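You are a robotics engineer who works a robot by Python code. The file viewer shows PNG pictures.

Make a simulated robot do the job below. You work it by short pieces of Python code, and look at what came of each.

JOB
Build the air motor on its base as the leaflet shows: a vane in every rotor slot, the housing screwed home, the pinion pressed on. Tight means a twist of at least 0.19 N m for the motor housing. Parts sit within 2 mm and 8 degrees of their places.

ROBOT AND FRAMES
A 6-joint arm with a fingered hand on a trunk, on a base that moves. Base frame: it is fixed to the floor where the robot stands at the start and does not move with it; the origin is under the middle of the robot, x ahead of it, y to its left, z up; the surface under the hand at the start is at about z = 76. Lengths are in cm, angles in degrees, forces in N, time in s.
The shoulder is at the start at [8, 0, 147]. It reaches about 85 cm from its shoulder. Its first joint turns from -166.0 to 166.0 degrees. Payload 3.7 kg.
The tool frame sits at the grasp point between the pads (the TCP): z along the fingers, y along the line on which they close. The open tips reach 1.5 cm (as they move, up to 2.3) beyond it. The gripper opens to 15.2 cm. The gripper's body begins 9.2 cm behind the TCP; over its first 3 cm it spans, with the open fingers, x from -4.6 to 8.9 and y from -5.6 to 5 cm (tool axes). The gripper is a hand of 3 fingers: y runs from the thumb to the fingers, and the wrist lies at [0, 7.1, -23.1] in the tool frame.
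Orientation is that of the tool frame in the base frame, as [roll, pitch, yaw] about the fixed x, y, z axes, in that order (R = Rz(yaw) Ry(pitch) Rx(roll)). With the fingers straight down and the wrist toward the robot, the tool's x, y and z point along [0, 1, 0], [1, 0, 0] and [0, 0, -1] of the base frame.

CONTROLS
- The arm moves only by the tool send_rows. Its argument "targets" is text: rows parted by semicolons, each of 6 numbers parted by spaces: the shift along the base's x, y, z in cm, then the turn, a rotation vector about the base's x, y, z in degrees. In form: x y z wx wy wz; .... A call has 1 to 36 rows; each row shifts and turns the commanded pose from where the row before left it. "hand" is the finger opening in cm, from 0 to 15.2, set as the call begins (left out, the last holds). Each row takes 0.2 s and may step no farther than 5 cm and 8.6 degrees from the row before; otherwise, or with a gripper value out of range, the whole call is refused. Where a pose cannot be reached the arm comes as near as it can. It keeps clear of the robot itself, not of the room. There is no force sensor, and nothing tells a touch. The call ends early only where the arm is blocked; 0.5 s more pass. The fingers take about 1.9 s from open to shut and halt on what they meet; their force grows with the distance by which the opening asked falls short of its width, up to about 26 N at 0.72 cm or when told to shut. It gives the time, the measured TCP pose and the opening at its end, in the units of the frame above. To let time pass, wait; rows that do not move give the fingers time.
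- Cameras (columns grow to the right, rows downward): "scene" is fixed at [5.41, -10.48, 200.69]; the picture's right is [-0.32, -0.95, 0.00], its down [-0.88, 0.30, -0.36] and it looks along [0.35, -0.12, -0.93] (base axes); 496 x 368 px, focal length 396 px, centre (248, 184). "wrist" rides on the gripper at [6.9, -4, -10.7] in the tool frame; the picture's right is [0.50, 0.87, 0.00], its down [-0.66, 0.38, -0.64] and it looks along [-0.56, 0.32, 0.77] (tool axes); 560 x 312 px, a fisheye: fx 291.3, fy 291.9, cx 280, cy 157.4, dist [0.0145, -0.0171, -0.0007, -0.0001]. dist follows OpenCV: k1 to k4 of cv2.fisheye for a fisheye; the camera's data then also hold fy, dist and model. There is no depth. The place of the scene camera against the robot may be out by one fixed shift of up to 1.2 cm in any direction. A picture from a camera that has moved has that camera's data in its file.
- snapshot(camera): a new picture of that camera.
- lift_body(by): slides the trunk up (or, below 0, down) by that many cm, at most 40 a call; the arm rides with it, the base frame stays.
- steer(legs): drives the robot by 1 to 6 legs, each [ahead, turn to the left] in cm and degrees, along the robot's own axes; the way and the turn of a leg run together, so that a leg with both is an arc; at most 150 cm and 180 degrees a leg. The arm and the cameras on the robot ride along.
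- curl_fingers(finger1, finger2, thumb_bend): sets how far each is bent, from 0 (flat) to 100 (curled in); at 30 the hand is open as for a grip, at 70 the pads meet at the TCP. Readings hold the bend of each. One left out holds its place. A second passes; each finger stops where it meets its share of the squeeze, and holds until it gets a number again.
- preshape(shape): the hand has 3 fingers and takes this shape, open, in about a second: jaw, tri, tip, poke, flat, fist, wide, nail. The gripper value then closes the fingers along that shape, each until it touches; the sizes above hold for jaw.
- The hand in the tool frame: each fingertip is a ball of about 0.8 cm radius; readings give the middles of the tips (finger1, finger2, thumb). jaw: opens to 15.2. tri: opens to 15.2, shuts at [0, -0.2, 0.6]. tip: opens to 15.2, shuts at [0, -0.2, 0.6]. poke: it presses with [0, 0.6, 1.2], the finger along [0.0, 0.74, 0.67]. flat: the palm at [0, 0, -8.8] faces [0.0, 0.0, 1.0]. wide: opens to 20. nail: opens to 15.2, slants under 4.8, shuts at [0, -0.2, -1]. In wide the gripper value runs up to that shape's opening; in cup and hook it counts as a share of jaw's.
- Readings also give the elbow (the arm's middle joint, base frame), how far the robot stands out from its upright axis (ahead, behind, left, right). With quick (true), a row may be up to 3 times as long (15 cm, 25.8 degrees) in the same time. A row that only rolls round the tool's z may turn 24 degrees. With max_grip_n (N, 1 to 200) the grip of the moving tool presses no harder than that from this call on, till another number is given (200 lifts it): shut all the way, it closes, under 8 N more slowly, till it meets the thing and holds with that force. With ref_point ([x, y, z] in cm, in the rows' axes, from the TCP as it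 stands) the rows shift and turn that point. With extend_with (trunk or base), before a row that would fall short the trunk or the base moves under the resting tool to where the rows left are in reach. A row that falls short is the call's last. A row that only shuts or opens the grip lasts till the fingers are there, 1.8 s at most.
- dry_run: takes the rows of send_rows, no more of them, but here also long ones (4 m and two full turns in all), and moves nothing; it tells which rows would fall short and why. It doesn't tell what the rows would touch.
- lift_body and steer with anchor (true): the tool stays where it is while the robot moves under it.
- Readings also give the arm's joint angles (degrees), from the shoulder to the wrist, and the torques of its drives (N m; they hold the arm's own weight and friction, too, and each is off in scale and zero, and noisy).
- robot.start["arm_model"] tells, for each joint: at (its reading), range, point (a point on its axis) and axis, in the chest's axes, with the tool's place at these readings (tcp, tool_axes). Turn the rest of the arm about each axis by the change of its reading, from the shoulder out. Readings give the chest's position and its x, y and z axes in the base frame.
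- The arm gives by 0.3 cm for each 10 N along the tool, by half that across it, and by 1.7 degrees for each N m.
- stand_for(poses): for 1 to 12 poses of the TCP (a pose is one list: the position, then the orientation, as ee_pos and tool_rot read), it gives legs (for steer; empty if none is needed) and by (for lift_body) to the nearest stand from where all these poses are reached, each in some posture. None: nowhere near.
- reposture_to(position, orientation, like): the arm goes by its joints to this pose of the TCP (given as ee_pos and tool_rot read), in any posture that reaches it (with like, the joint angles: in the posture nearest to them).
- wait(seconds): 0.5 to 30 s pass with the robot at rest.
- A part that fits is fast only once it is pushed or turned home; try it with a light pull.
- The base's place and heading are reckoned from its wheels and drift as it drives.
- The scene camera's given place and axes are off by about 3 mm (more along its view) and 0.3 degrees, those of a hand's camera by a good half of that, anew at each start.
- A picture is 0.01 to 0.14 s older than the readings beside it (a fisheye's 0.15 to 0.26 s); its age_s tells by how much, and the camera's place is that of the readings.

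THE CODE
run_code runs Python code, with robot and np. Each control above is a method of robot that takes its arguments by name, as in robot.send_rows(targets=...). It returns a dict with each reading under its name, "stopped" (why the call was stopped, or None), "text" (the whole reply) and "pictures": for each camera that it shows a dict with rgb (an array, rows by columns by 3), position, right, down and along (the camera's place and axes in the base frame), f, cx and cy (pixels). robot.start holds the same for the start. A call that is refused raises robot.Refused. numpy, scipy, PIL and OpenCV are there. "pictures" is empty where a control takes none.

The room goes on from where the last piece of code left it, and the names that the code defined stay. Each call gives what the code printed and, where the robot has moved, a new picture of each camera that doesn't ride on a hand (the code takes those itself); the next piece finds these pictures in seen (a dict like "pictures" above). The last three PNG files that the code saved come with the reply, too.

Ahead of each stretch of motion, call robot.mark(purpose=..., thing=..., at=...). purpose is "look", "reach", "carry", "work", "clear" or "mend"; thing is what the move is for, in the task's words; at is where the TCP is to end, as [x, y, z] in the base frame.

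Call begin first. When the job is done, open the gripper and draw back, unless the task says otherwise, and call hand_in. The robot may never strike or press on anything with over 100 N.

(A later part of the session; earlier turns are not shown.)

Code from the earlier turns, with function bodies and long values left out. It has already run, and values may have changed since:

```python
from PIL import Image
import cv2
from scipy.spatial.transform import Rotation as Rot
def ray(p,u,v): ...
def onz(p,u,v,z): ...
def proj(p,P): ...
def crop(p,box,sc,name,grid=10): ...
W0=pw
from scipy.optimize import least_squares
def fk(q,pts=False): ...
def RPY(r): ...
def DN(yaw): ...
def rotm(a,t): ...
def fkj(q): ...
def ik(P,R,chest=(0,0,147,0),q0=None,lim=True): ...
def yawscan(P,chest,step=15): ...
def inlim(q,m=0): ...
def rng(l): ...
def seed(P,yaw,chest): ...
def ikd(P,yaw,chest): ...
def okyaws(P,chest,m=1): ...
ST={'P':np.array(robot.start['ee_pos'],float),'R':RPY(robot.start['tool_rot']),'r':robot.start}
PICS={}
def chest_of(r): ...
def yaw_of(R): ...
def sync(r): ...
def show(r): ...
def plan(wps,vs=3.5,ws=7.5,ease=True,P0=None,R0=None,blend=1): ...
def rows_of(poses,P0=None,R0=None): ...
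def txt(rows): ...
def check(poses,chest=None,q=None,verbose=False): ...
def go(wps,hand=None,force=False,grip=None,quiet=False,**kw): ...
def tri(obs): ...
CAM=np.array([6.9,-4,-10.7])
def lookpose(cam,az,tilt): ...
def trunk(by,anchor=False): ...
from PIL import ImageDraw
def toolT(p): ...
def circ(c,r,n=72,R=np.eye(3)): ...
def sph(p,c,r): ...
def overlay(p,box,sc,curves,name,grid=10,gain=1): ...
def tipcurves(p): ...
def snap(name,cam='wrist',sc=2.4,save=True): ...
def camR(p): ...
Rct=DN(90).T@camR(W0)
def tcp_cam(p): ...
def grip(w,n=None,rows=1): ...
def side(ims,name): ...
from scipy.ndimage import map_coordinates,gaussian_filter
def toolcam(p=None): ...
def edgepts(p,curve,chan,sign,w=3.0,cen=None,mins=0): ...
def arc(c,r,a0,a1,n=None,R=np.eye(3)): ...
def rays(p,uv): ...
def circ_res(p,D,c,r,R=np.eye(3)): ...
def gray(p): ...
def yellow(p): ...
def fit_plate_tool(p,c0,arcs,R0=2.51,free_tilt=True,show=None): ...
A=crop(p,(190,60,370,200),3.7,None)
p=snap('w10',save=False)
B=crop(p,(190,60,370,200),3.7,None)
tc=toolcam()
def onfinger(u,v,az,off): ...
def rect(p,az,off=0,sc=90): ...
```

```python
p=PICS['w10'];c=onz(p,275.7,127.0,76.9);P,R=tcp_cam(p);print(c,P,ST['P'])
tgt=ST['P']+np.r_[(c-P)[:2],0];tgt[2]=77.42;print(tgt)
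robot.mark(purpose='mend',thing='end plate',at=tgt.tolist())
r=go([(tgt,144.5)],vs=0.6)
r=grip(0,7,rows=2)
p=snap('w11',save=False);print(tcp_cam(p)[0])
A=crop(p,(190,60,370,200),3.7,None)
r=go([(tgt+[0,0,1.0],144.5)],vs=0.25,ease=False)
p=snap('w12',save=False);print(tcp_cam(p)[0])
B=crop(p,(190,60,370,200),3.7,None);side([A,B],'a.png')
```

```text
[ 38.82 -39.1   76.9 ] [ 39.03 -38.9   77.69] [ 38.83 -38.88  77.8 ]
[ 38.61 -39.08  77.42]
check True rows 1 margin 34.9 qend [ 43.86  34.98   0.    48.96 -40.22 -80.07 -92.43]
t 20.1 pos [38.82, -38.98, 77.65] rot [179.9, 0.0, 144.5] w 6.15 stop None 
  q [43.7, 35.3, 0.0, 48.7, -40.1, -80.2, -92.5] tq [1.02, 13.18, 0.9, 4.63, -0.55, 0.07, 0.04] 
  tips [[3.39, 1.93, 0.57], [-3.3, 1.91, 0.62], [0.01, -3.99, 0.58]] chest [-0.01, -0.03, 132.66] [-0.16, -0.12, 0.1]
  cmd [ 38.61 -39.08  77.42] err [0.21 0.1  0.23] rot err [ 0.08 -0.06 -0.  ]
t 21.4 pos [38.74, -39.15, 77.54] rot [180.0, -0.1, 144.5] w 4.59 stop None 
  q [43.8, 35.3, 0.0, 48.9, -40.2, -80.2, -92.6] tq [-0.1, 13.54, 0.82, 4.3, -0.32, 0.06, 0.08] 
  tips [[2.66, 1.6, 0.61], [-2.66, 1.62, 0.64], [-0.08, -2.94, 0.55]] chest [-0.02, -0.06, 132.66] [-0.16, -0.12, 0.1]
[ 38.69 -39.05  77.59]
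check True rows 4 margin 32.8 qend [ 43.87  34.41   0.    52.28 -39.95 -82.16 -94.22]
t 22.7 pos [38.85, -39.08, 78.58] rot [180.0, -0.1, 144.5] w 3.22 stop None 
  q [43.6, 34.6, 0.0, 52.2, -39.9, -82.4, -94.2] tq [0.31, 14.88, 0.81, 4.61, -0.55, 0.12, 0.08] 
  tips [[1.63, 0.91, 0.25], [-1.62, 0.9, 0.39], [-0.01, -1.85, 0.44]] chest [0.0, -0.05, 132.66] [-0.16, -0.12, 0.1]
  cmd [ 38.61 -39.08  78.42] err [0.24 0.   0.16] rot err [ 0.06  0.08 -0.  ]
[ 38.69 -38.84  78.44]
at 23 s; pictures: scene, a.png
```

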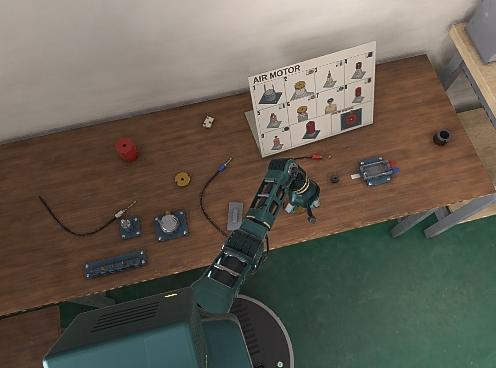

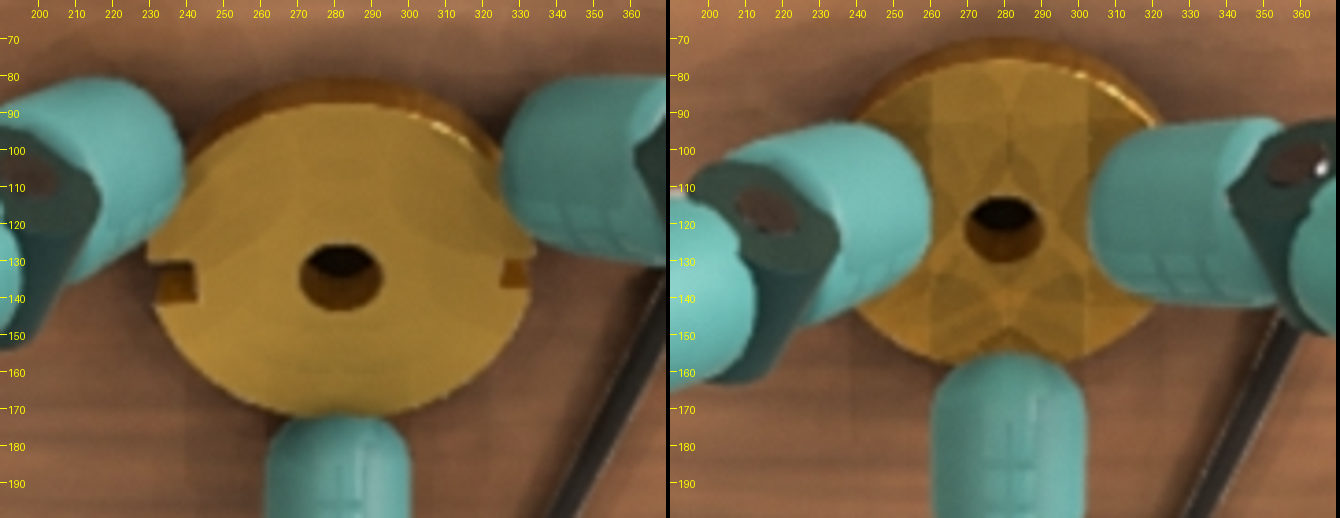

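```python
robot.mark(purpose='mend',thing='end plate',at=[38.7,-39.0,80.5])
r=go([((38.65,-39.05,80.5),144.5)],hand=6.0,vs=1.0)
r=robot.preshape(shape='nail');ST['r']=r;show(r)
r=grip(5.8)
p=snap('w13',save=True);print(tcp_cam(p)[0]);print(r['bend'])
side([rect(p,30),rect(p,-90)],'a.png')
```

```text
check True rows 4 margin 28.8 qend [ 43.83  33.64   0.    58.26 -39.61 -86.19 -97.55]
t 24.0 pos [38.82, -39.05, 80.59] rot [180.0, -0.1, 144.5] w 6.03 stop None 
  q [43.6, 34.0, 0.0, 58.0, -39.6, -86.4, -97.6] tq [0.34, 14.78, 0.75, 4.65, -0.55, 0.12, 0.05] 
  tips [[3.29, 1.89, 0.63], [-3.31, 1.86, 0.63], [-0.03, -3.85, 0.58]] chest [0.01, -0.07, 132.66] [-0.16, -0.12, 0.1]
  cmd [ 38.65 -39.05  80.5 ] err [0.17 0.   0.09] rot err [ 0.06  0.08 -0.  ]
t 24.9 pos [38.83, -39.08, 80.59] rot [180.0, 0.0, 144.5] w 13.94 stop None 
  q [43.6, 34.0, 0.0, 57.9, -39.6, -86.3, -97.5] tq [0.28, 14.47, 0.74, 4.93, -0.59, 0.16, 0.06] 
  tips [[7.27, 4.15, 0.58], [-7.18, 4.13, 0.64], [-0.04, -8.13, 0.6]] chest [0.01, -0.08, 132.66] [-0.16, -0.12, 0.1]
t 27.3 pos [38.83, -39.07, 80.58] rot [180.0, 0.0, 144.5] w 5.9 stop None 
  q [43.6, 34.0, 0.0, 57.9, -39.6, -86.3, -97.5] tq [0.16, 14.36, 0.74, 4.91, -0.58, 0.17, 0.06] 
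  tips [[2.84, 1.6, -0.41], [-2.79, 1.6, -0.36], [0.02, -3.42, -0.09]] chest [0.01, -0.08, 132.66] [-0.16, -0.12, 0.1]
[ 38.77 -39.01  80.65]
[60.0, 60.0, 48.0]
at 27 s; pictures: scene, w13.png, a.png
```

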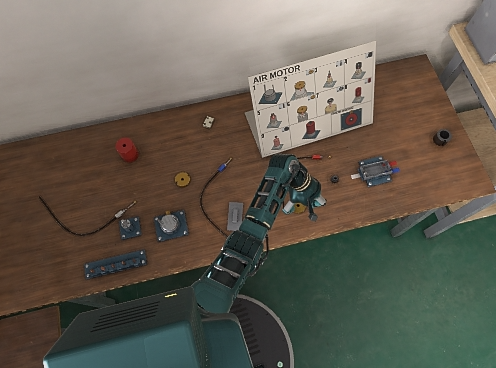

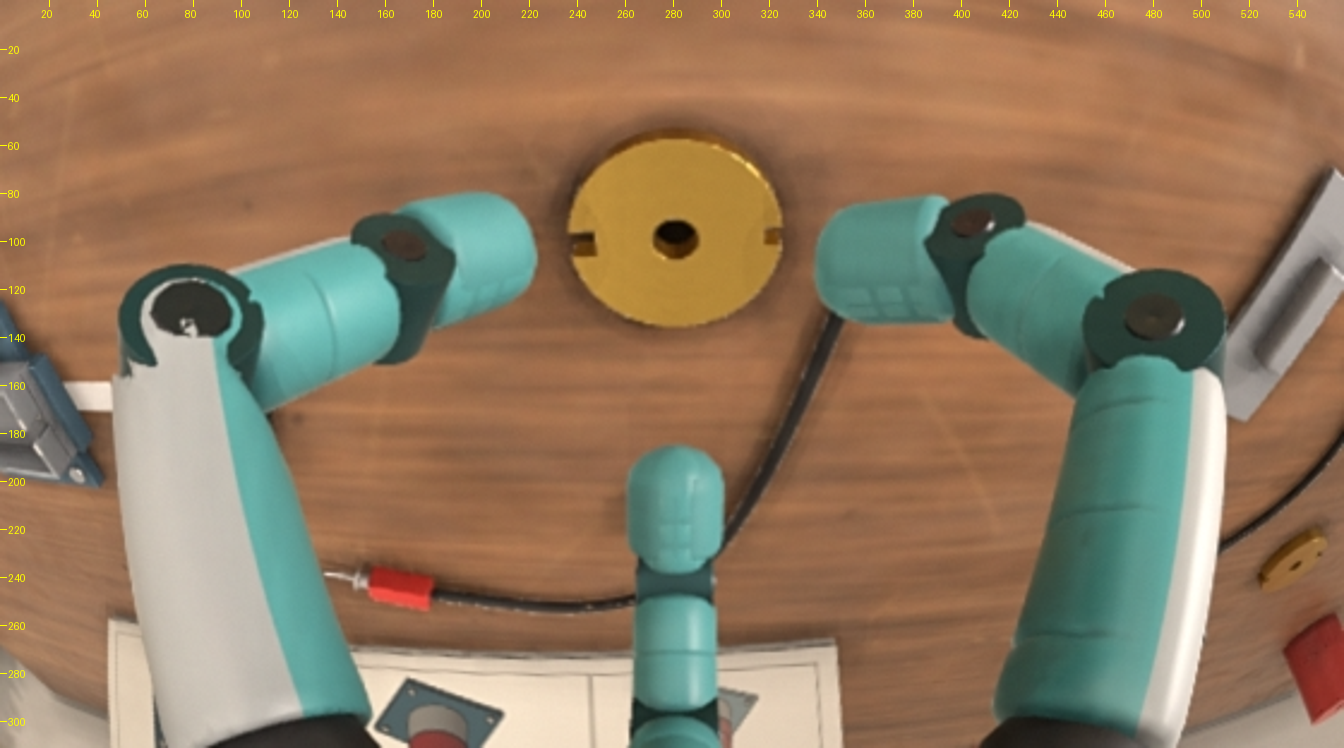

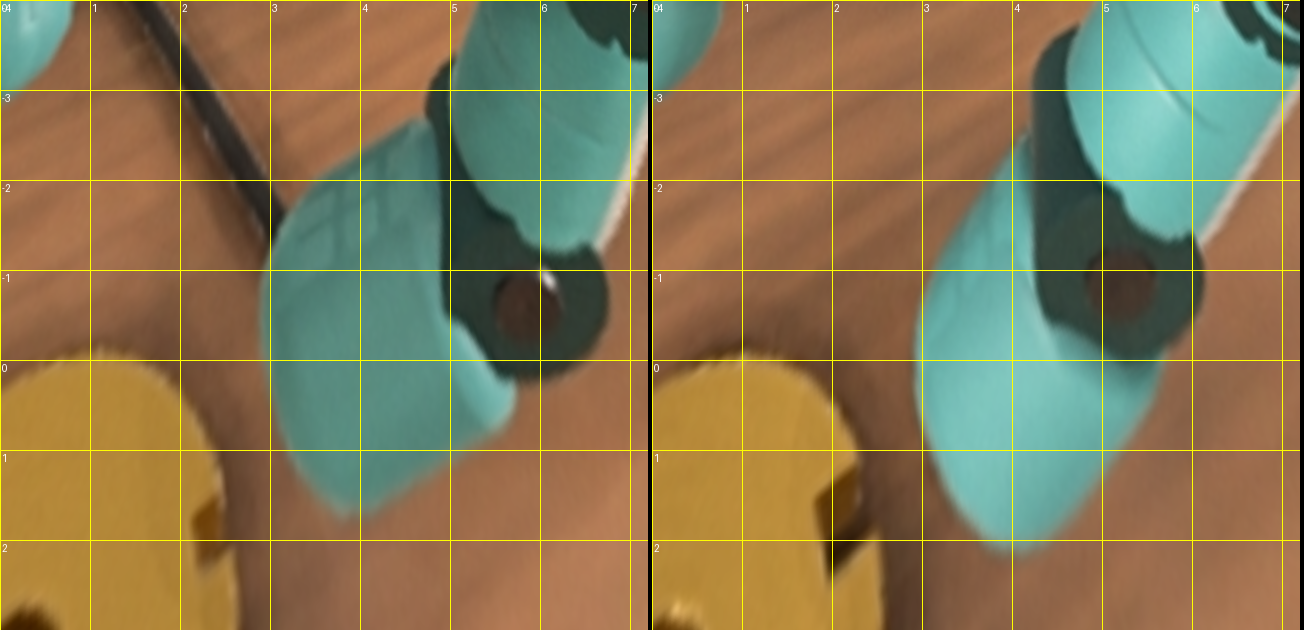

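```python
def settle(name=None,t=0.5,save=False):
    r=robot.wait(seconds=t);ST['r']=r;show(r)
    if name:
        p=snap(name,save=save);print('  tcp by cam',tcp_cam(p)[0]);return p
p=settle('w14')
side([rect(p,30),rect(p,-90)],'a.png')
overlay(toolcam(p),(150,40,410,250),5,[sph(toolcam(),np.array(t),.8) for t in p['r']['fingertips']],'b.png')
```

```text
t 27.8 pos [38.83, -39.07, 80.58] rot [180.0, 0.0, 144.5] w 5.84 stop None 
  q [43.6, 34.0, 0.0, 57.9, -39.6, -86.3, -97.5] tq [0.21, 14.43, 0.66, 5.04, -0.57, 0.14, 0.06] 
  tips [[3.18, 1.91, -0.34], [-3.2, 1.88, -0.28], [-0.07, -3.7, -0.37]] chest [0.01, -0.08, 132.66] [-0.16, -0.12, 0.1]
  tcp by cam [ 38.77 -39.01  80.65]
at 28 s; pictures: scene, a.png, b.png
```

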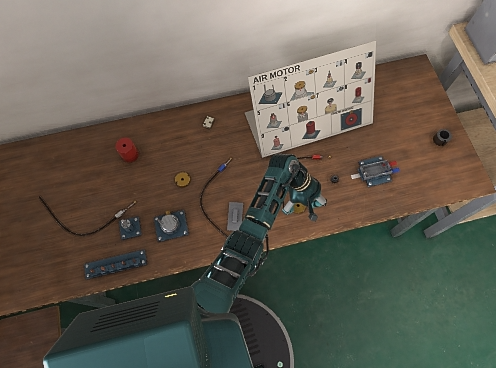

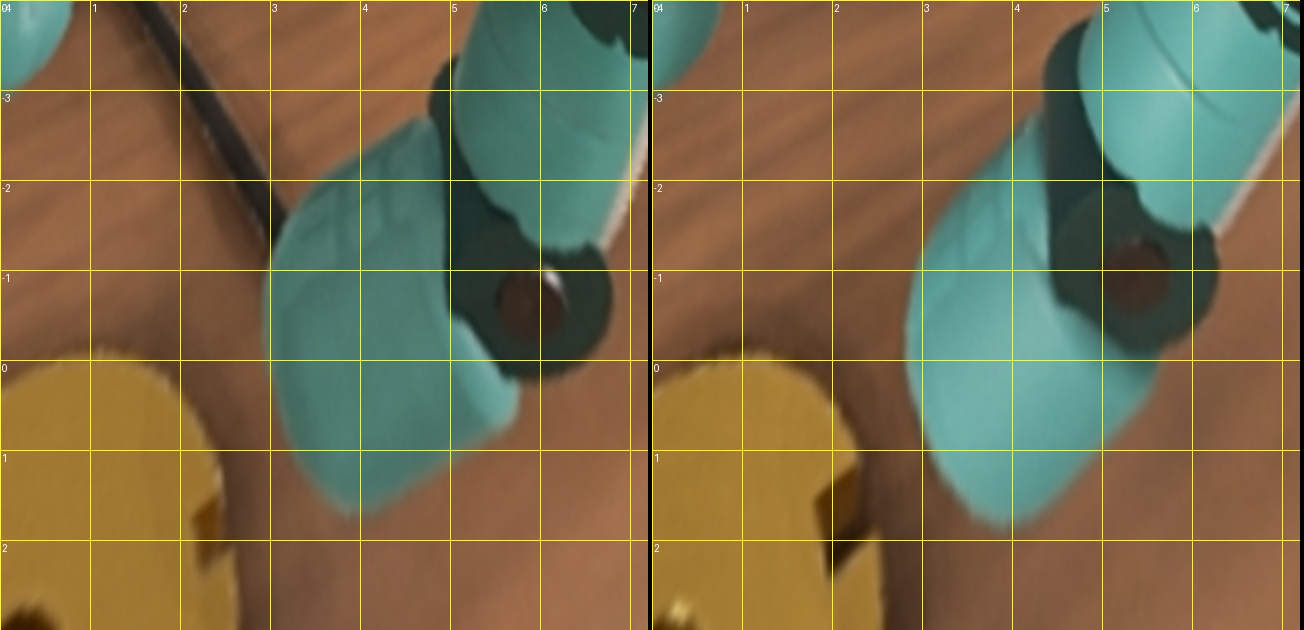

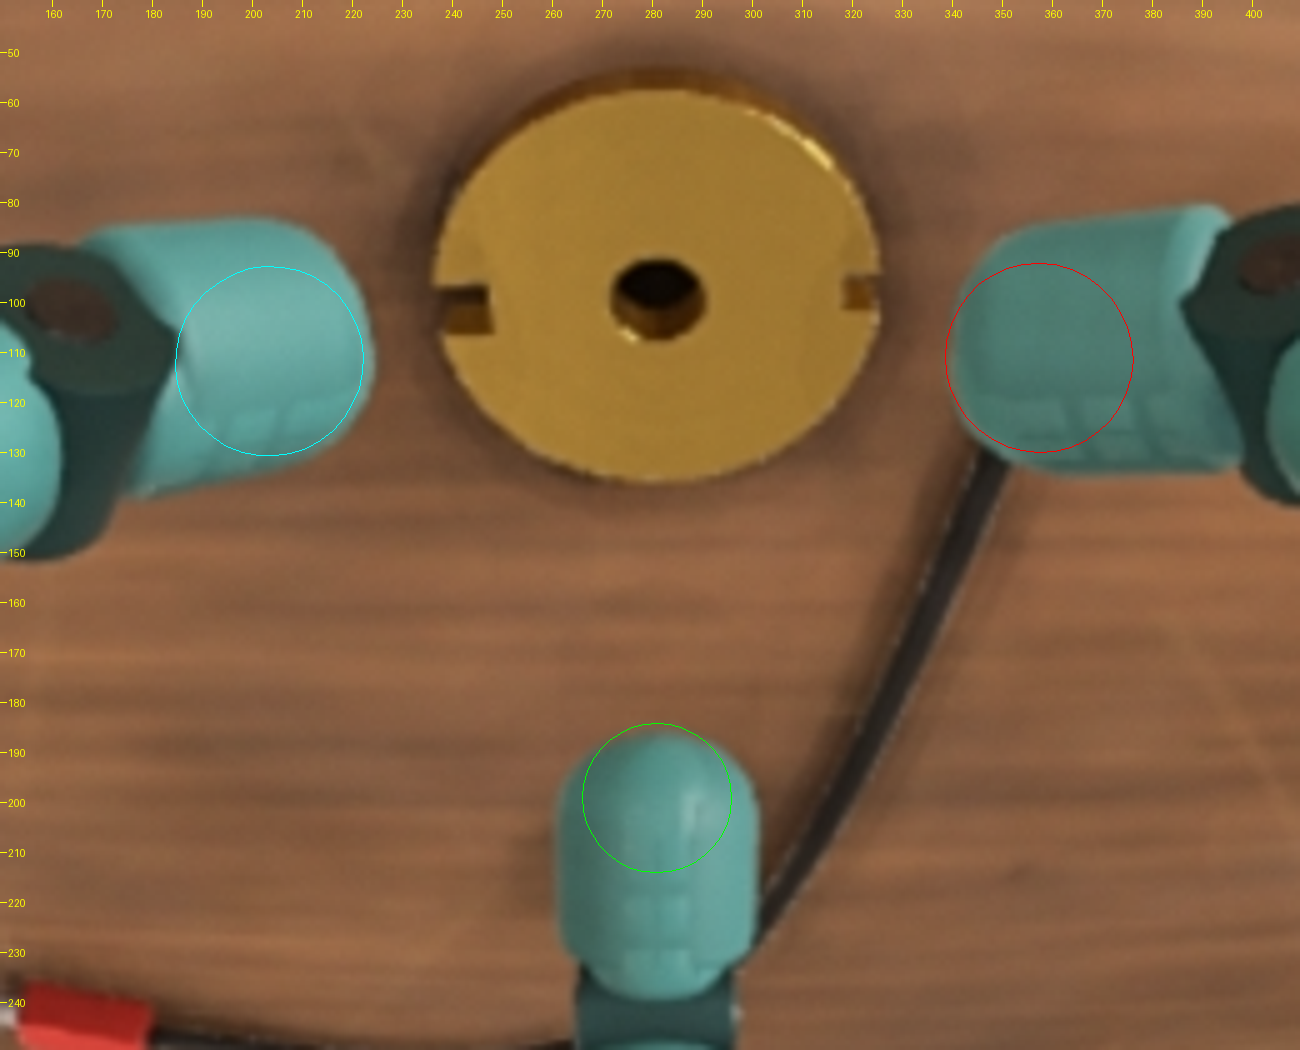

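```python
p=PICS['w14'];c=onz(p,281,99.4,76.9);P,R=tcp_cam(p);print(c,P,ST['P'])
tgt=ST['P']+np.r_[(c-P)[:2],0];tgt[2]=76.8;print(tgt)
robot.mark(purpose='mend',thing='end plate',at=tgt.tolist())
r=go([(tgt,144.5)],vs=1.0)
p=snap('w15',save=False);print(tcp_cam(p)[0])
A=crop(p,(190,60,370,220),3.7,None)
tgt[2]=76.35
r=go([(tgt,144.5)],vs=0.25,hand=5.25,grip=15,ease=False)
p=settle('w16')
B=crop(p,(190,60,370,220),3.7,None);side([A,B],'a.png')
```

```text
[ 38.71 -38.96  76.9 ] [ 38.77 -39.01  80.65] [ 38.65 -39.05  80.5 ]
[ 38.59 -39.01  76.8 ]
check True rows 5 margin 29.6 qend [ 43.83  35.15   0.    47.29 -40.41 -78.93 -91.41]
t 29.3 pos [38.68, -39.01, 76.83] rot [180.0, 0.0, 144.5] w 5.84 stop None 
  q [43.6, 35.3, 0.0, 47.4, -40.4, -79.2, -91.5] tq [0.3, 14.89, 0.83, 4.43, -0.6, 0.16, 0.11] 
  tips [[3.18, 1.91, -0.34], [-3.2, 1.88, -0.28], [-0.07, -3.7, -0.37]] chest [0.01, -0.07, 132.66] [-0.16, -0.12, 0.1]
  cmd [ 38.59 -39.01  76.8 ] err [ 0.09 -0.    0.03] rot err [0. 0. 0.]
[ 38.53 -38.86  76.85]
check True rows 2 margin 36.6 qend [ 43.84  35.55   0.    45.52 -40.59 -77.88 -90.51]
t 30.2 pos [38.84, -38.87, 76.51] rot [180.0, 0.1, 144.5] w 4.37 stop None 
  q [43.6, 35.5, 0.0, 46.2, -40.5, -78.4, -90.8] tq [0.27, 12.3, 0.88, 3.94, -0.36, -0.12, 0.02] 
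  tips [[2.47, 1.38, -0.81], [-2.43, 1.48, -0.78], [-0.05, -3.13, -0.63]] chest [-0.01, -0.05, 132.67] [-0.16, -0.12, 0.1]
  cmd [ 38.59 -39.01  76.35] err [0.25 0.14 0.16] rot err [-0.06 -0.08 -0.  ]
t 30.7 pos [38.62, -38.92, 76.46] rot [-179.9, 0.0, 144.5] w 3.93 stop None 
  q [43.6, 35.5, 0.0, 46.1, -40.6, -78.3, -90.7] tq [0.25, 12.75, 0.82, 3.87, -0.2, 0.05, 0.03] 
  tips [[2.63, 1.46, -0.78], [-2.6, 1.51, -0.83], [0.05, -3.3, -0.68]] chest [-0.01, -0.07, 132.66] [-0.16, -0.12, 0.1]
  tcp by cam [ 38.6  -38.97  76.6 ]
at 31 s; pictures: scene, a.png
```

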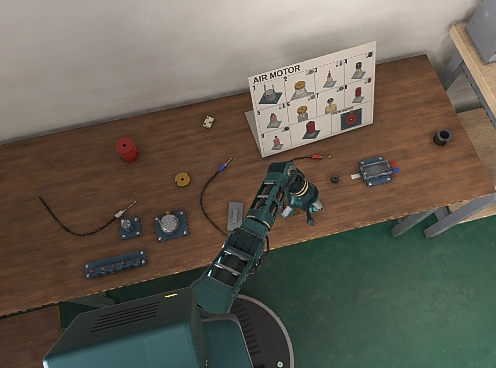

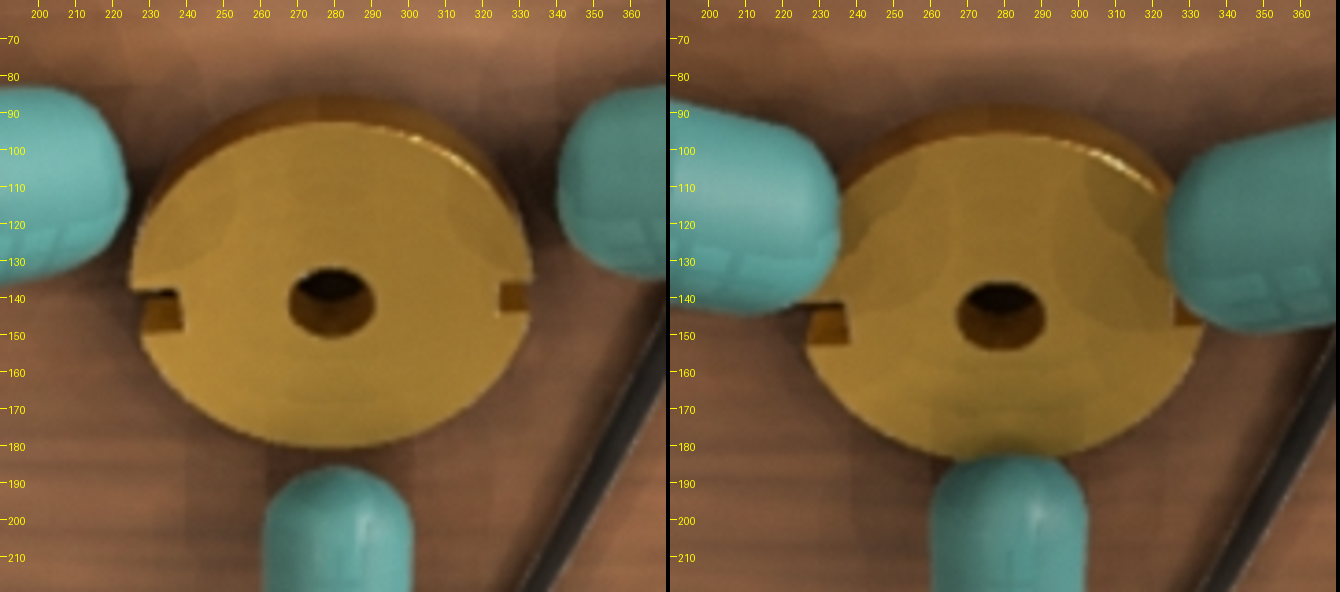

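```python
r=grip(0,15,rows=3)
p=snap('w17',save=False);print(tcp_cam(p)[0])
A=crop(p,(190,60,370,220),3.7,None)
r=go([(ST['P']+[0,0,1.2],144.5)],vs=0.3,ease=False)
p=settle('w18')
B=crop(p,(190,60,370,220),3.7,None);side([A,B],'a.png')
```

```text
t 31.8 pos [38.62, -38.95, 76.46] rot [180.0, 0.0, 144.5] w 3.98 stop None 
  q [43.6, 35.6, 0.0, 45.8, -40.6, -78.2, -90.7] tq [-0.01, 12.64, 0.91, 4.24, -0.27, 0.01, 0.01] 
  tips [[2.47, 1.53, -0.91], [-2.6, 1.46, -0.93], [0.0, -3.08, -0.76]] chest [-0.02, -0.06, 132.66] [-0.16, -0.12, 0.1]
[ 38.6  -39.01  76.61]
check True rows 4 margin 34.5 qend [ 43.82  34.71   0.    49.78 -40.17 -80.51 -92.76]
t 33.1 pos [38.69, -38.91, 77.47] rot [180.0, 0.0, 144.5] w 3.88 stop None 
  q [43.7, 35.0, 0.0, 49.6, -40.1, -80.6, -92.8] tq [0.26, 15.42, 0.91, 4.86, -0.62, 0.04, 0.04] 
  tips [[2.47, 1.53, -0.91], [-2.56, 1.54, -0.94], [-0.02, -2.99, -0.82]] chest [0.02, -0.08, 132.66] [-0.16, -0.12, 0.1]
  cmd [ 38.59 -39.01  77.55] err [ 0.1   0.1  -0.08] rot err [0. 0. 0.]
t 33.6 pos [38.7, -38.92, 77.47] rot [180.0, -0.1, 144.5] w 3.88 stop None 
  q [43.7, 35.0, 0.0, 49.6, -40.1, -80.6, -92.8] tq [0.31, 15.63, 0.84, 5.06, -0.67, 0.1, 0.08] 
  tips [[2.47, 1.53, -0.91], [-2.56, 1.54, -0.94], [-0.02, -2.99, -0.82]] chest [0.01, -0.03, 132.58] [-0.16, -0.12, 0.1]
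  tcp by cam [ 38.61 -38.99  77.48]
at 34 s; pictures: scene, a.png
```

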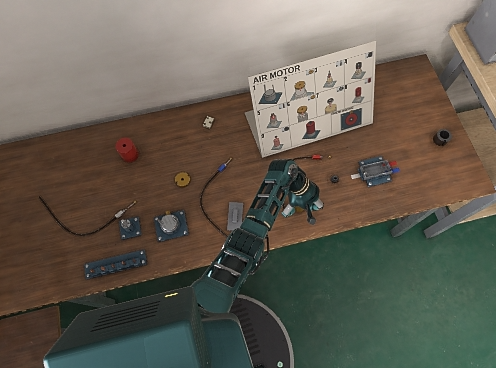

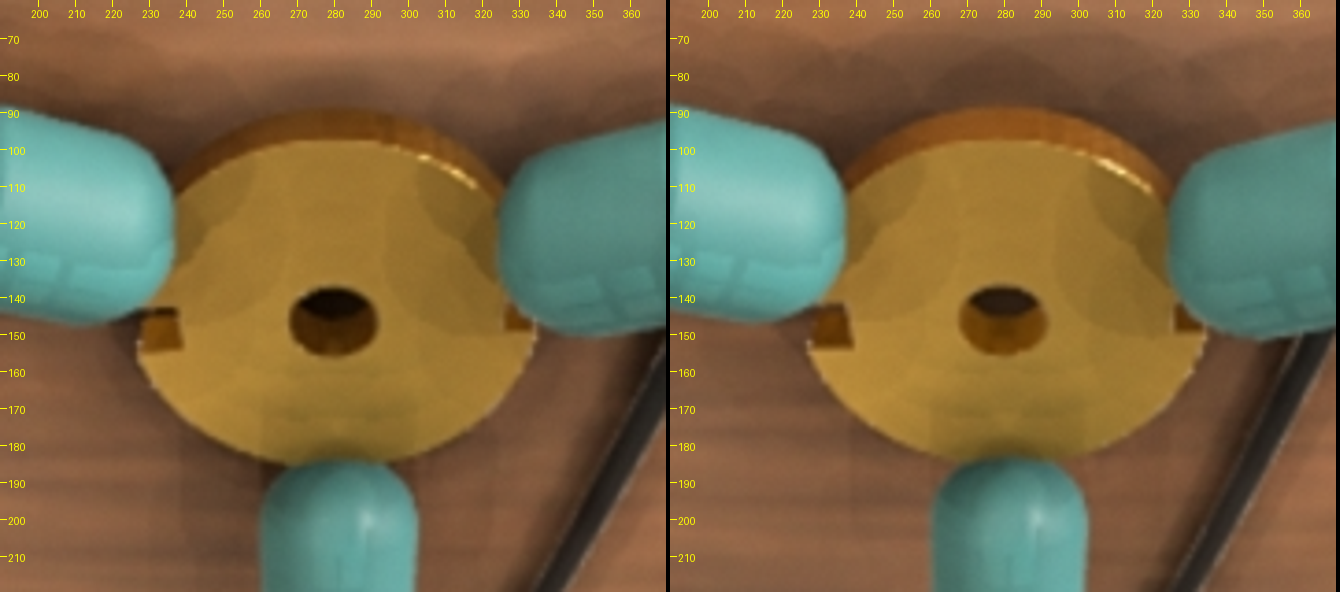

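```python
def tiltR(P,yaw,t,chest):
    phi=np.arctan2(P[1]-chest[1]-8*np.sin(np.radians(chest[3])),P[0]-chest[0]-8*np.cos(np.radians(chest[3])))
    return rotm([np.sin(phi),-np.cos(phi),0],np.radians(t))@DN(yaw)
def mintilt(P,yaw,chest,m=3,elb=12):
    for t in range(0,60,2):
        q,e=ik(P,tiltR(P,yaw,t,chest),chest,seed(P,yaw,chest),lim=False)
        if e<.05 and inlim(q,m) and q[3]>elb+20: return t,q
    return None,q
ch=chest_of(ST['r']);print(ch)
for P in [(38.6,-39,81),(38,-33,81),(38,-28,81),(40,-28,81),(40,-22,82),(42,-16,83),(42,-10,87)]:
    print(P,[mintilt(np.array(P,float),y,ch)[0] for y in range(140,-50,-15)])
print(list(range(140,-50,-15)))
```

```text
(0.01, -0.03, 132.58, 0.1)
(38.6, -39, 81) [0, 0, 0, 4, 6, 8, 28, 28, 8, 8, 6, 2, 0]
(38, -33, 81) [0, 0, 2, 20, 28, 32, 34, 34, 32, 28, 20, 2, 0]
(38, -28, 81) [0, 0, 16, 26, 32, 36, 36, 36, 34, 30, 22, 8, 0]
(40, -28, 81) [0, 0, 16, 26, 32, 36, 36, 36, 32, 28, 18, 2, 0]
(40, -22, 82) [2, 16, 26, 34, 38, 40, 40, 38, 34, 28, 20, 6, 0]
(42, -16, 83) [16, 26, 34, 38, 40, 42, 40, 38, 34, 26, 16, 0, 0]
(42, -10, 87) [32, 40, 44, 46, 48, 48, 46, 44, 38, 30, 18, 6, 0]
[140, 125, 110, 95, 80, 65, 50, 35, 20, 5, -10, -25, -40]
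at 34 s; pictures: none, as the robot has not moved
```

```python
def W(P,yaw,t=0): return (np.array(P,float),tiltR(np.array(P,float),yaw,t,chest_of(ST['r'])))
wps=[W((38.7,-39,80),144.5),W((39.5,-39,82.5),120,8),W((40,-38.5,83),95,20),W((40.5,-38,83.5),70,28),W((41,-36,84),45,32),W((41.5,-32,85),20,32),W((42,-25,86.5),-5,22),W((43,-15,88.5),-25,9),W((44.5,-5,90),-35,0),W((45.5,2.3,90),-35,0)]
ps=plan(wps);check(ps,verbose=True)
```

```text
row 1 [ 38.67 -39.    79.25] e0.00 [ 43.8   33.95   0.    55.12 -39.77 -84.03 -95.72]
  row 2 [ 38.88 -39.    80.55] e0.00 [ 43.59  33.81   0.    58.2  -39.9  -88.52 -92.14]
  row 3 [ 39.1  -39.    81.26] e0.00 [ 43.34  33.92   0.    59.5  -40.01 -92.47 -86.08]
  row 4 [ 39.33 -39.    81.97] e0.00 [ 43.08  34.08   0.    60.7  -39.89 -96.38 -79.97]
  row 5 [ 39.53 -38.97  82.53] e0.00 [ 42.93  33.95   0.    62.17 -39.24 -99.9  -73.79]
  row 6 [ 39.66 -38.84  82.66] e0.00 [  43.09   32.77    0.     64.75  -37.56 -102.34  -67.53]
  row 7 [ 39.8 -38.7  82.8] e0.00 [  43.18   31.56    0.     67.26  -35.73 -104.57  -61.01]
  row 8 [ 39.93 -38.57  82.93] e0.00 [  43.19   30.34    0.     69.67  -33.75 -106.55  -54.23]
  row 9 [ 40.06 -38.44  83.06] e0.00 [  43.43   29.39    0.     71.7   -31.05 -108.42  -47.56]
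  row 10 [ 40.2 -38.3  83.2] e0.00 [  44.01   28.69    0.     73.45  -27.47 -110.17  -41.12]
  row 11 [ 40.34 -38.16  83.34] e0.00 [  44.55   27.86    0.     75.29  -23.73 -111.56  -34.44]
  row 12 [ 40.48 -38.02  83.48] e0.00 [  45.03   26.93    0.     77.2   -19.89 -112.55  -27.53]
  row 13 [ 40.62 -37.52  83.62] e0.00 [  45.62   26.08    0.     79.13  -15.17 -114.06  -20.88]
  row 14 [ 40.76 -36.95  83.76] e0.00 [  46.23   25.1     0.     81.19  -10.17 -115.23  -14.05]
  row 15 [ 40.91 -36.38  83.91] e0.00 [  46.81   23.95    0.     83.36   -5.09 -115.85   -7.01]
  row 16 [ 41.05 -35.62  84.1 ] e0.00 [  47.29   22.74    0.     85.66    0.18 -116.45    0.22]
  row 17 [ 41.19 -34.48  84.38] e0.00 [  47.63   21.55    0.     88.15    5.88 -117.53    7.75]
  row 18 [ 41.33 -33.34  84.66] e0.00 [  47.96   20.17    0.     90.74   11.61 -117.85   15.45]
  row 19 [ 41.47 -32.21  84.95] e0.00 [  48.28   18.59    0.     93.4    17.2  -117.4    23.19]
  row 20 [ 41.61 -30.5   85.32] e0.00 [  47.66   17.87    0.     95.44   22.39 -118.56   32.36]
  row 21 [ 41.74 -28.66  85.72] e0.00 [  46.93   17.24    0.     97.32   27.63 -119.35   41.93]
  row 22 [ 41.87 -26.82  86.11] e0.00 [  46.29   16.45    0.     99.23   32.81 -119.26   51.42]
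  row 23 [ 42.   -24.98  86.5 ] e0.00 [  45.68   15.48    0.    101.22   37.71 -118.33   60.72]
  row 24 [ 42.3  -21.99  87.1 ] e0.00 [  42.44   14.57    0.    104.18   40.72 -117.76   72.85]
  row 25 [ 42.6  -18.99  87.7 ] e0.00 [  39.22   13.79    0.    106.75   43.29 -116.4    84.58]
  row 26 [ 42.9  -15.99  88.3 ] e0.00 [  36.01   13.09    0.    109.02   45.3  -114.37   95.81]
  row 27 [ 43.33 -12.78  88.83] e0.00 [  31.32   12.53    0.    111.26   44.87 -112.4   105.57]
  row 28 [43.83 -9.45 89.33] e0.00 [  25.81   12.45    0.    112.88   43.15 -110.61  114.58]
  row 29 [44.33 -6.12 89.83] e0.00 [  20.31   12.85    0.    113.72   41.14 -108.84  123.34]
  row 30 [44.81 -2.76 90.  ] e0.00 [  14.71   12.58    0.    114.57   38.93 -106.52  128.81]
  row 31 [45.27  0.61 90.  ] e0.00 [   8.94   12.24    0.    115.08   36.45 -103.84  132.68]
  row 32 [45.5  2.3 90. ] e0.00 [   6.04   12.25    0.    115.06   35.12 -102.48  134.59]
check False rows 32 margin -4.4 qend [   6.04   12.25    0.    115.06   35.12 -102.48  134.59]
at 34 s; pictures: none, as the robot has not moved
```

```python
wps=[W((38.7,-39,80),144.5),W((39.5,-39,82.5),120,8),W((40,-39,83),95,21),W((40.5,-38.5,83.5),70,31),W((41,-37,84),45,37),W((41.5,-34,85),20,38),W((42,-27,86.5),-7,27),W((43,-16,89),-27,12),W((44.5,-5,91.5),-35,0),W((45.5,2.3,92),-35,0)]
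ps=plan(wps)
if check(ps):
    d=robot.dry_run(targets=txt(rows_of(ps)));print(d['text'])
    if 'every row' in d['text']:
        robot.mark(purpose='carry',thing='end plate',at=[45.5,2.3,92])
        r=go(wps)
        p=snap('w19');print(tcp_cam(p)[0])
        crop(p,(200,0,360,190),6,'a.png',grid=5)
```

```text
check True rows 33 margin 0.4 qend [   6.04   14.06    0.    117.46   35.74 -105.91  137.11]
every row is in reach
fingertips at the last pose, as now bent (base frame): [[46.8, -0.3, 93.1], [42.7, 2.6, 93.0], [47.3, 4.9, 92.9]]
check True rows 33 margin 0.4 qend [   6.04   14.06    0.    117.46   35.74 -105.91  137.11]
t 40.6 pos [45.39, 2.35, 92.22] rot [-180.0, -0.3, -34.9] w 3.81 stop None 
  q [5.8, 14.2, 0.0, 117.9, 35.7, -106.2, 137.3] tq [0.52, 9.68, 0.87, 4.78, 0.53, 0.66, 0.04] 
  tips [[2.52, 1.41, -1.1], [-2.52, 1.47, -0.76], [0.02, -3.02, -0.76]] chest [0.0, 0.01, 132.58] [-0.16, -0.12, 0.1]
  cmd [45.5  2.3 92. ] err [-0.11  0.05  0.22] rot err [-0.17 -0.25  0.1 ]
[45.39  2.26 92.28]
at 41 s; pictures: scene, w19.png, a.png
```

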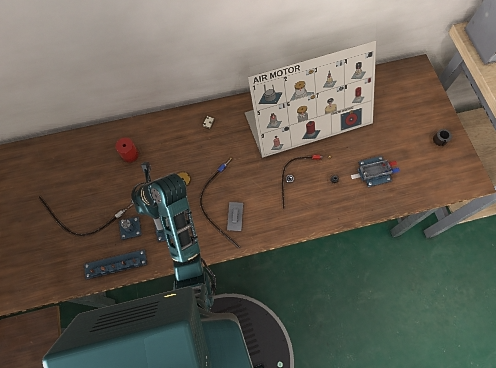

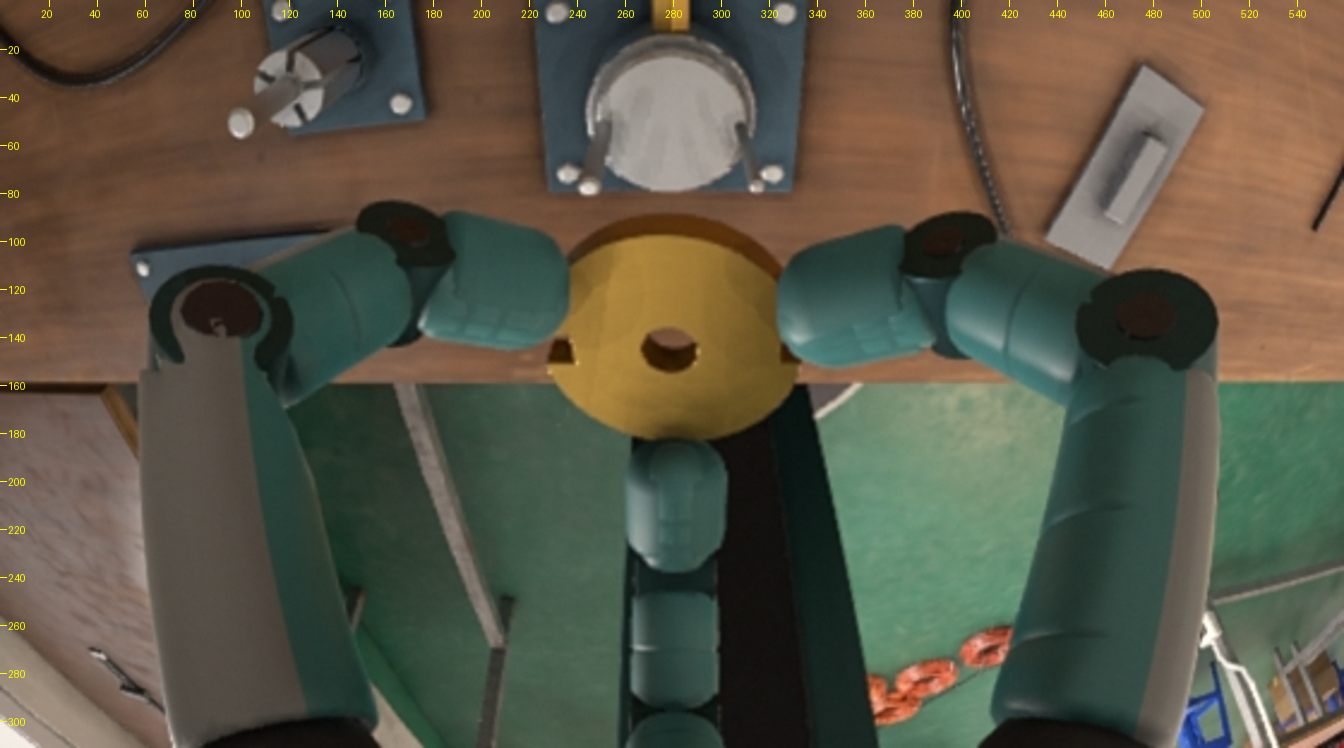

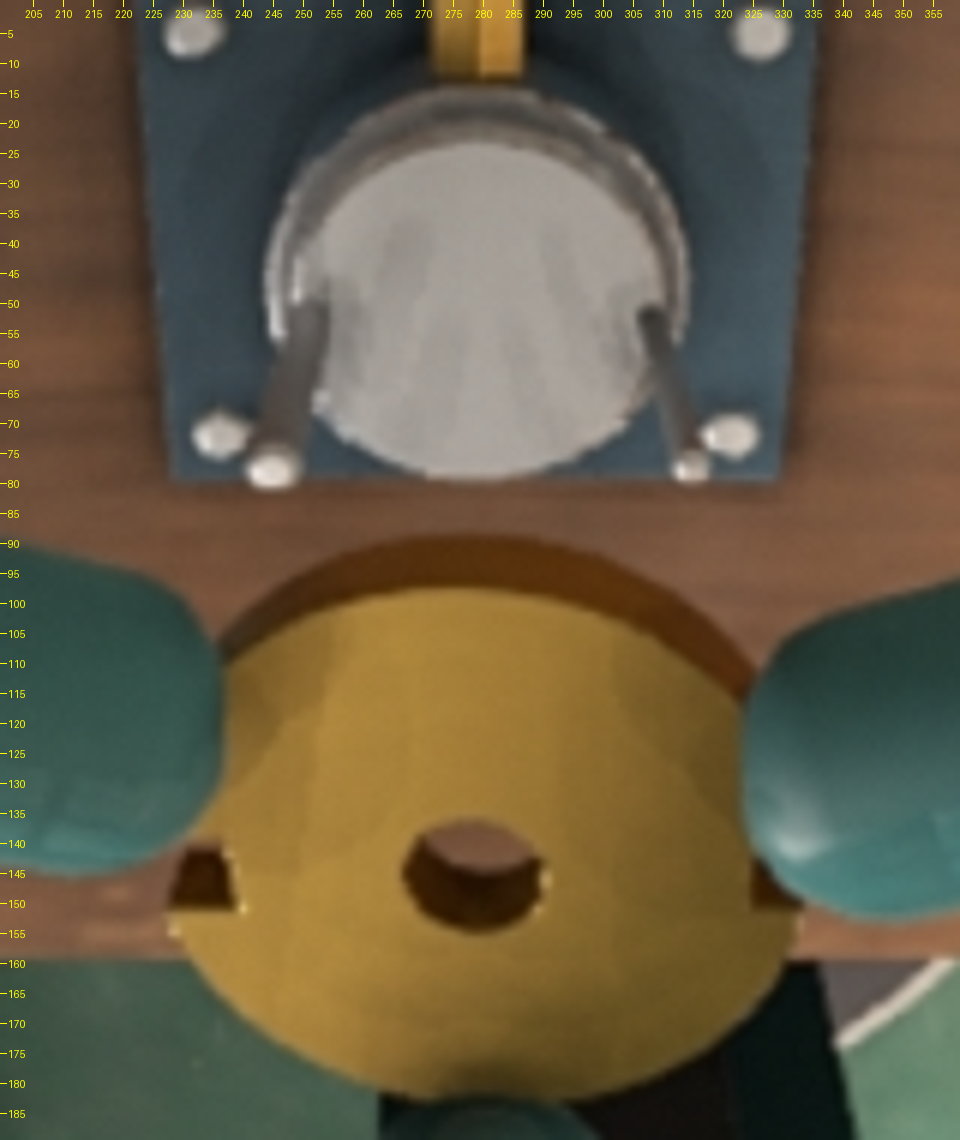

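```python
p=snap('w20',save=False);print(tcp_cam(p)[0], np.abs(p['rgb'].astype(int)-PICS['w19']['rgb']).mean())
print('thick tip',tri([('w1',382.5,250.5),('w20',244.7,77.8)]),tri([('w1',382.5,250.5),('w20',244.7,77.8),('W0',530.7,256.7)]))
print('thin tip',tri([('w1',350,240),('w20',314.6,77.4)]))
print('screws',tri([('w1',342.8,149.8),('w20',321.3,72.3)]),tri([('w1',308.3,188),('w20',326.3,5)]),tri([('w1',395.7,176.8),('w20',236.2,72.3)]))
print('rotor tip',tri([('w1',421.5,269.8),('w20',100,51.5)]))
A=crop(p,(215,80,345,195),8,None,grid=5);A.save('a.png')
crop(p,(85,0,185,70),12,'b.png',grid=5)
```

```text
[45.39  2.26 92.28] 1.627476343101343
thick tip (array([45.77,  4.53, 85.77]), array([0.01, 0.01])) (array([45.74,  4.51, 85.69]), array([0.09, 0.02, 0.1 ]))
thin tip (array([45.38,  0.07, 85.75]), array([0.04, 0.04]))
screws (array([41.94, -1.41, 77.07]), array([0.01, 0.01])) (array([48.47, -2.  , 77.08]), array([0.03, 0.03])) (array([42.61,  6.75, 77.02]), array([0.03, 0.03]))
rotor tip (array([49.17, 14.94, 84.79]), array([0.04, 0.04]))
at 41 s; pictures: a.png, b.png
```

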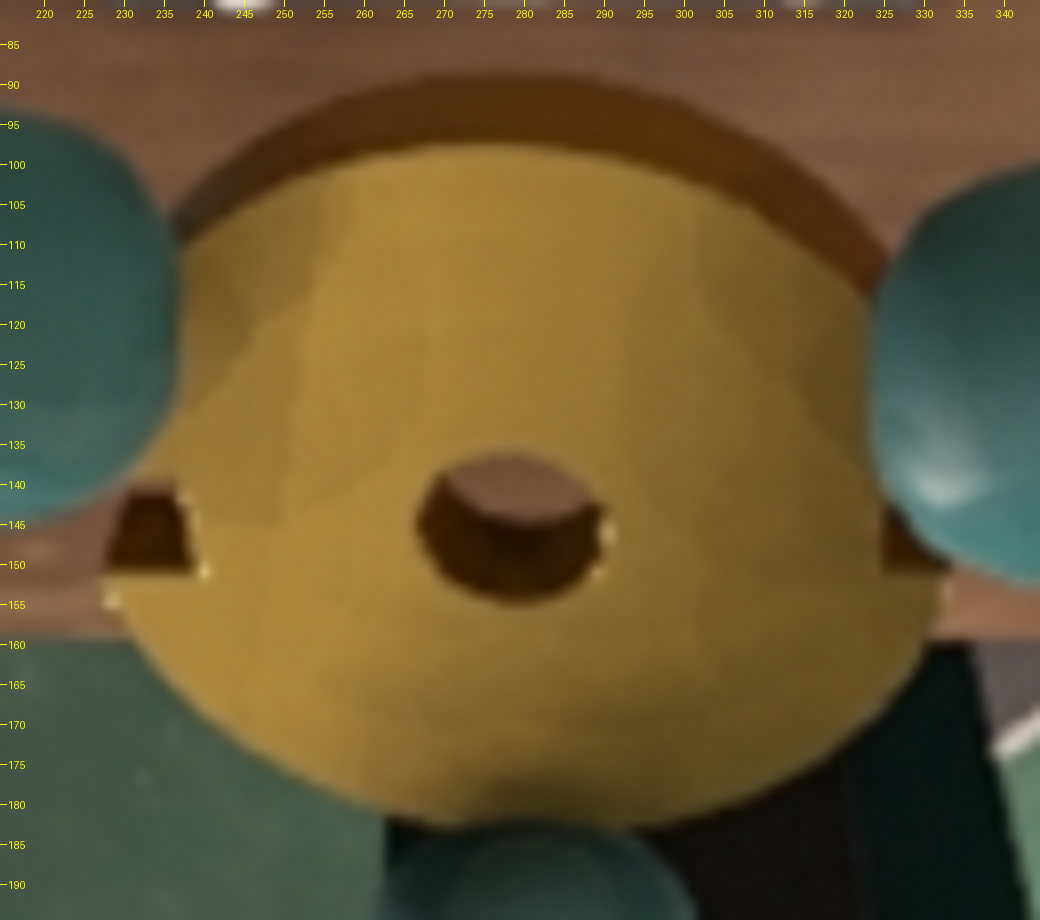

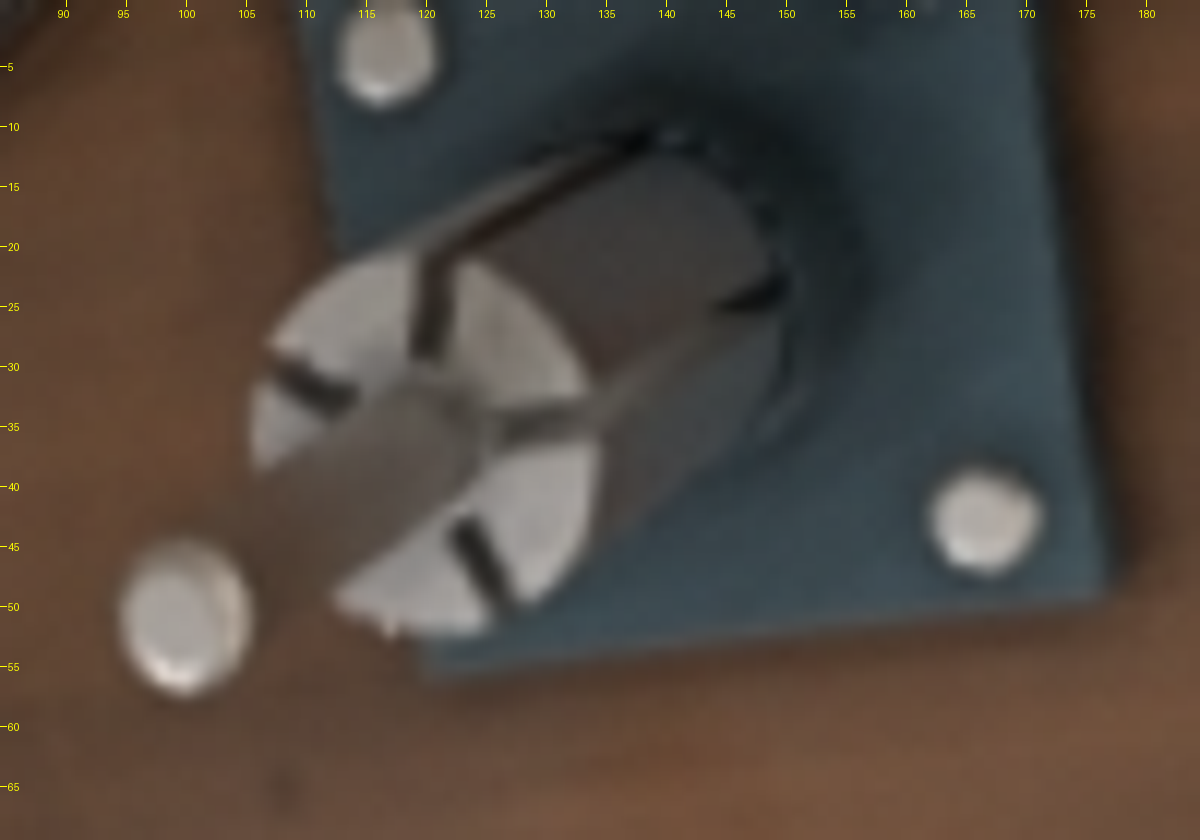

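```python
from scipy.ndimage import spline_filter
def prep(p):
    if 'lin' not in p or p.get('linid')!=id(p['rgb']):
        a=p['rgb'].astype(float);p['lin']=[spline_filter(gaussian_filter(a[...,k],0.4),3) for k in range(3)];p['linid']=id(p['rgb'])
    return p['lin']
def esearch(p,uv,w):
    L=prep(p);t=np.gradient(uv,axis=0);n=np.stack([t[:,1],-t[:,0]],-1);n/=np.linalg.norm(n,axis=1)[:,None]+1e-9
    s=np.arange(-w,w+.01,.1);X=uv[:,None,:]+s[None,:,None]*n[:,None,:]
    V=np.stack([map_coordinates(c,[X[...,1],X[...,0]],order=3,mode='nearest',prefilter=False) for c in L],-1)
    G=np.linalg.norm(np.gradient(V,axis=1),axis=2)*10
    k=G.argmax(1);i=np.arange(len(uv));ok=(k>0)&(k<len(s)-1)
    H,Wd=p['rgb'].shape[:2];ok&=(uv[:,0]>2)&(uv[:,0]<Wd-3)&(uv[:,1]>2)&(uv[:,1]<H-3)
    return X[i,k],n,np.where(ok,G[i,k],0)
def efit(items,x0,prior=None,ws=(3,2,1.5,1.2),thr=6,verbose=True):
    """items: list of (picture, function x -> list of 3D curves)"""
    x=np.array(x0,float);x0=x.copy()
    for w in ws:
        obs=[[esearch(p,proj(p,c),w) for c in f(x)] for p,f in items]
        def res(x):
            out=[]
            for (p,f),ob in zip(items,obs):
                for c,(E,n,g) in zip(f(x),ob):
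                    m=g>thr;out.append((((proj(p,c)-E)*n).sum(1))[m])
            if prior is not None: out.append((x-x0)/np.array(prior)*0.3)
            return np.concatenate(out)
        s=least_squares(res,x,loss='soft_l1',f_scale=.3,x_scale='jac');x=s.x
    try: sd=np.sqrt(np.diag(np.linalg.inv(s.jac.T@s.jac)))*max(np.sqrt(np.mean(s.fun**2)),.2)
    except Exception: sd=x*0
    if verbose: print('fit',np.round(x,3).tolist(),'\n  sd',np.round(sd,3).tolist(),'rms %.2f n %d'%(np.sqrt(np.mean(s.fun**2)),len(s.fun)))
    return x
def seg(a,b,n=6,m=.15): 
    t=np.linspace(m,1-m,n)[:,None];return np.array(a,float)*(1-t)+np.array(b,float)*t
def eul(a): return Rot.from_euler('xyz',a,degrees=True).as_matrix()
PD=dict(R=2.51,h=.515,t=.8,ww=.325,wr=1.88,nw=.245,nr=2.09)
def plate_tool(x,D=PD,occl=True):
    # object frame: z down, wide notch toward azimuth 240 at x[5]=0
    R=eul([x[3],x[4],x[5]]);c=np.array(x[:3]);Z=rotm([0,0,1],np.radians(240));C=[]
    A=[(-62,2),(72,132),(168,228)]
    for a,b in A: C.append(arc([0,0,0],D['R'],a,b))
    C.append(arc([0,0,D['t']],D['R'],-62,2));C.append(circ([0,0,0],D['h'],30))
    for s in ([seg([D['wr'],-D['ww'],0],[2.45,-D['ww'],0]),seg([D['wr'],-D['ww'],0],[D['wr'],D['ww'],0]),seg([-D['nr'],-D['nw'],0],[-2.45,-D['nw'],0]),seg([-D['nr'],-D['nw'],0],[-D['nr'],D['nw'],0])]
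              +([] if occl else [seg([D['wr'],D['ww'],0],[2.45,D['ww'],0]),seg([-D['nr'],D['nw'],0],[-2.45,D['nw'],0])])): C.append(s@Z.T)
    return [k@R.T+c for k in C]
t15=toolcam(PICS['w15'])
keys=list(PD)
x=efit([(t15,lambda x:plate_tool([x[0],x[1],-0.05,0,0,x[2]],dict(zip(keys,x[3:])),False))],[0,0,-1]+list(PD.values()))
t4=toolcam(PICS['w4'])
x4=efit([(t4,lambda x:plate_tool([x[0],x[1],1.68,0,0,x[2]],dict(zip(keys,x[3:])),False))],[0,0,0]+list(PD.values()))
PD=dict(zip(keys,(x[3:]+x4[3:])/2));print(PD)
t20=toolcam(PICS['w20']);t18=toolcam(PICS['w18'])
x18=efit([(t18,lambda x:plate_tool(x,PD))],[0,0,-.4,0,0,0])
x20=efit([(t20,lambda x:plate_tool(x,PD))],[0,0,-.4,-2,3,0])
overlay(t20,(215,80,345,195),8,plate_tool(x20,PD),'a.png')
```

```text
fit [-0.072, -0.029, -2.764, 2.511, 0.534, 0.731, 0.338, 1.872, 0.223, 2.088] 
  sd [0.002, 0.002, 0.087, 0.002, 0.003, 0.011, 0.005, 0.006, 0.004, 0.005] rms 0.23 n 128
fit [-0.062, -0.05, -0.388, 2.508, 0.533, 0.74, 0.339, 1.895, 0.232, 2.076] 
  sd [0.002, 0.002, 0.071, 0.002, 0.003, 0.012, 0.004, 0.006, 0.004, 0.006] rms 0.22 n 129
{'R': np.float64(2.5093549105394315), 'h': np.float64(0.5335760617014387), 't': np.float64(0.7354392431951843), 'ww': np.float64(0.33821917797068757), 'wr': np.float64(1.8835713987007279), 'nw': np.float64(0.2274113545250217), 'nr': np.float64(2.0819439480994917)}
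fit [-0.051, -0.021, -0.43, -0.866, 1.3, -3.345] 
  sd [0.009, 0.006, 0.014, 0.18, 0.196, 0.22] rms 0.26 n 116
fit [-0.107, -0.045, -0.34, -3.648, 4.193, -3.324] 
  sd [0.011, 0.007, 0.017, 0.215, 0.197, 0.37] rms 0.30 n 116
at 41 s; pictures: a.png
```

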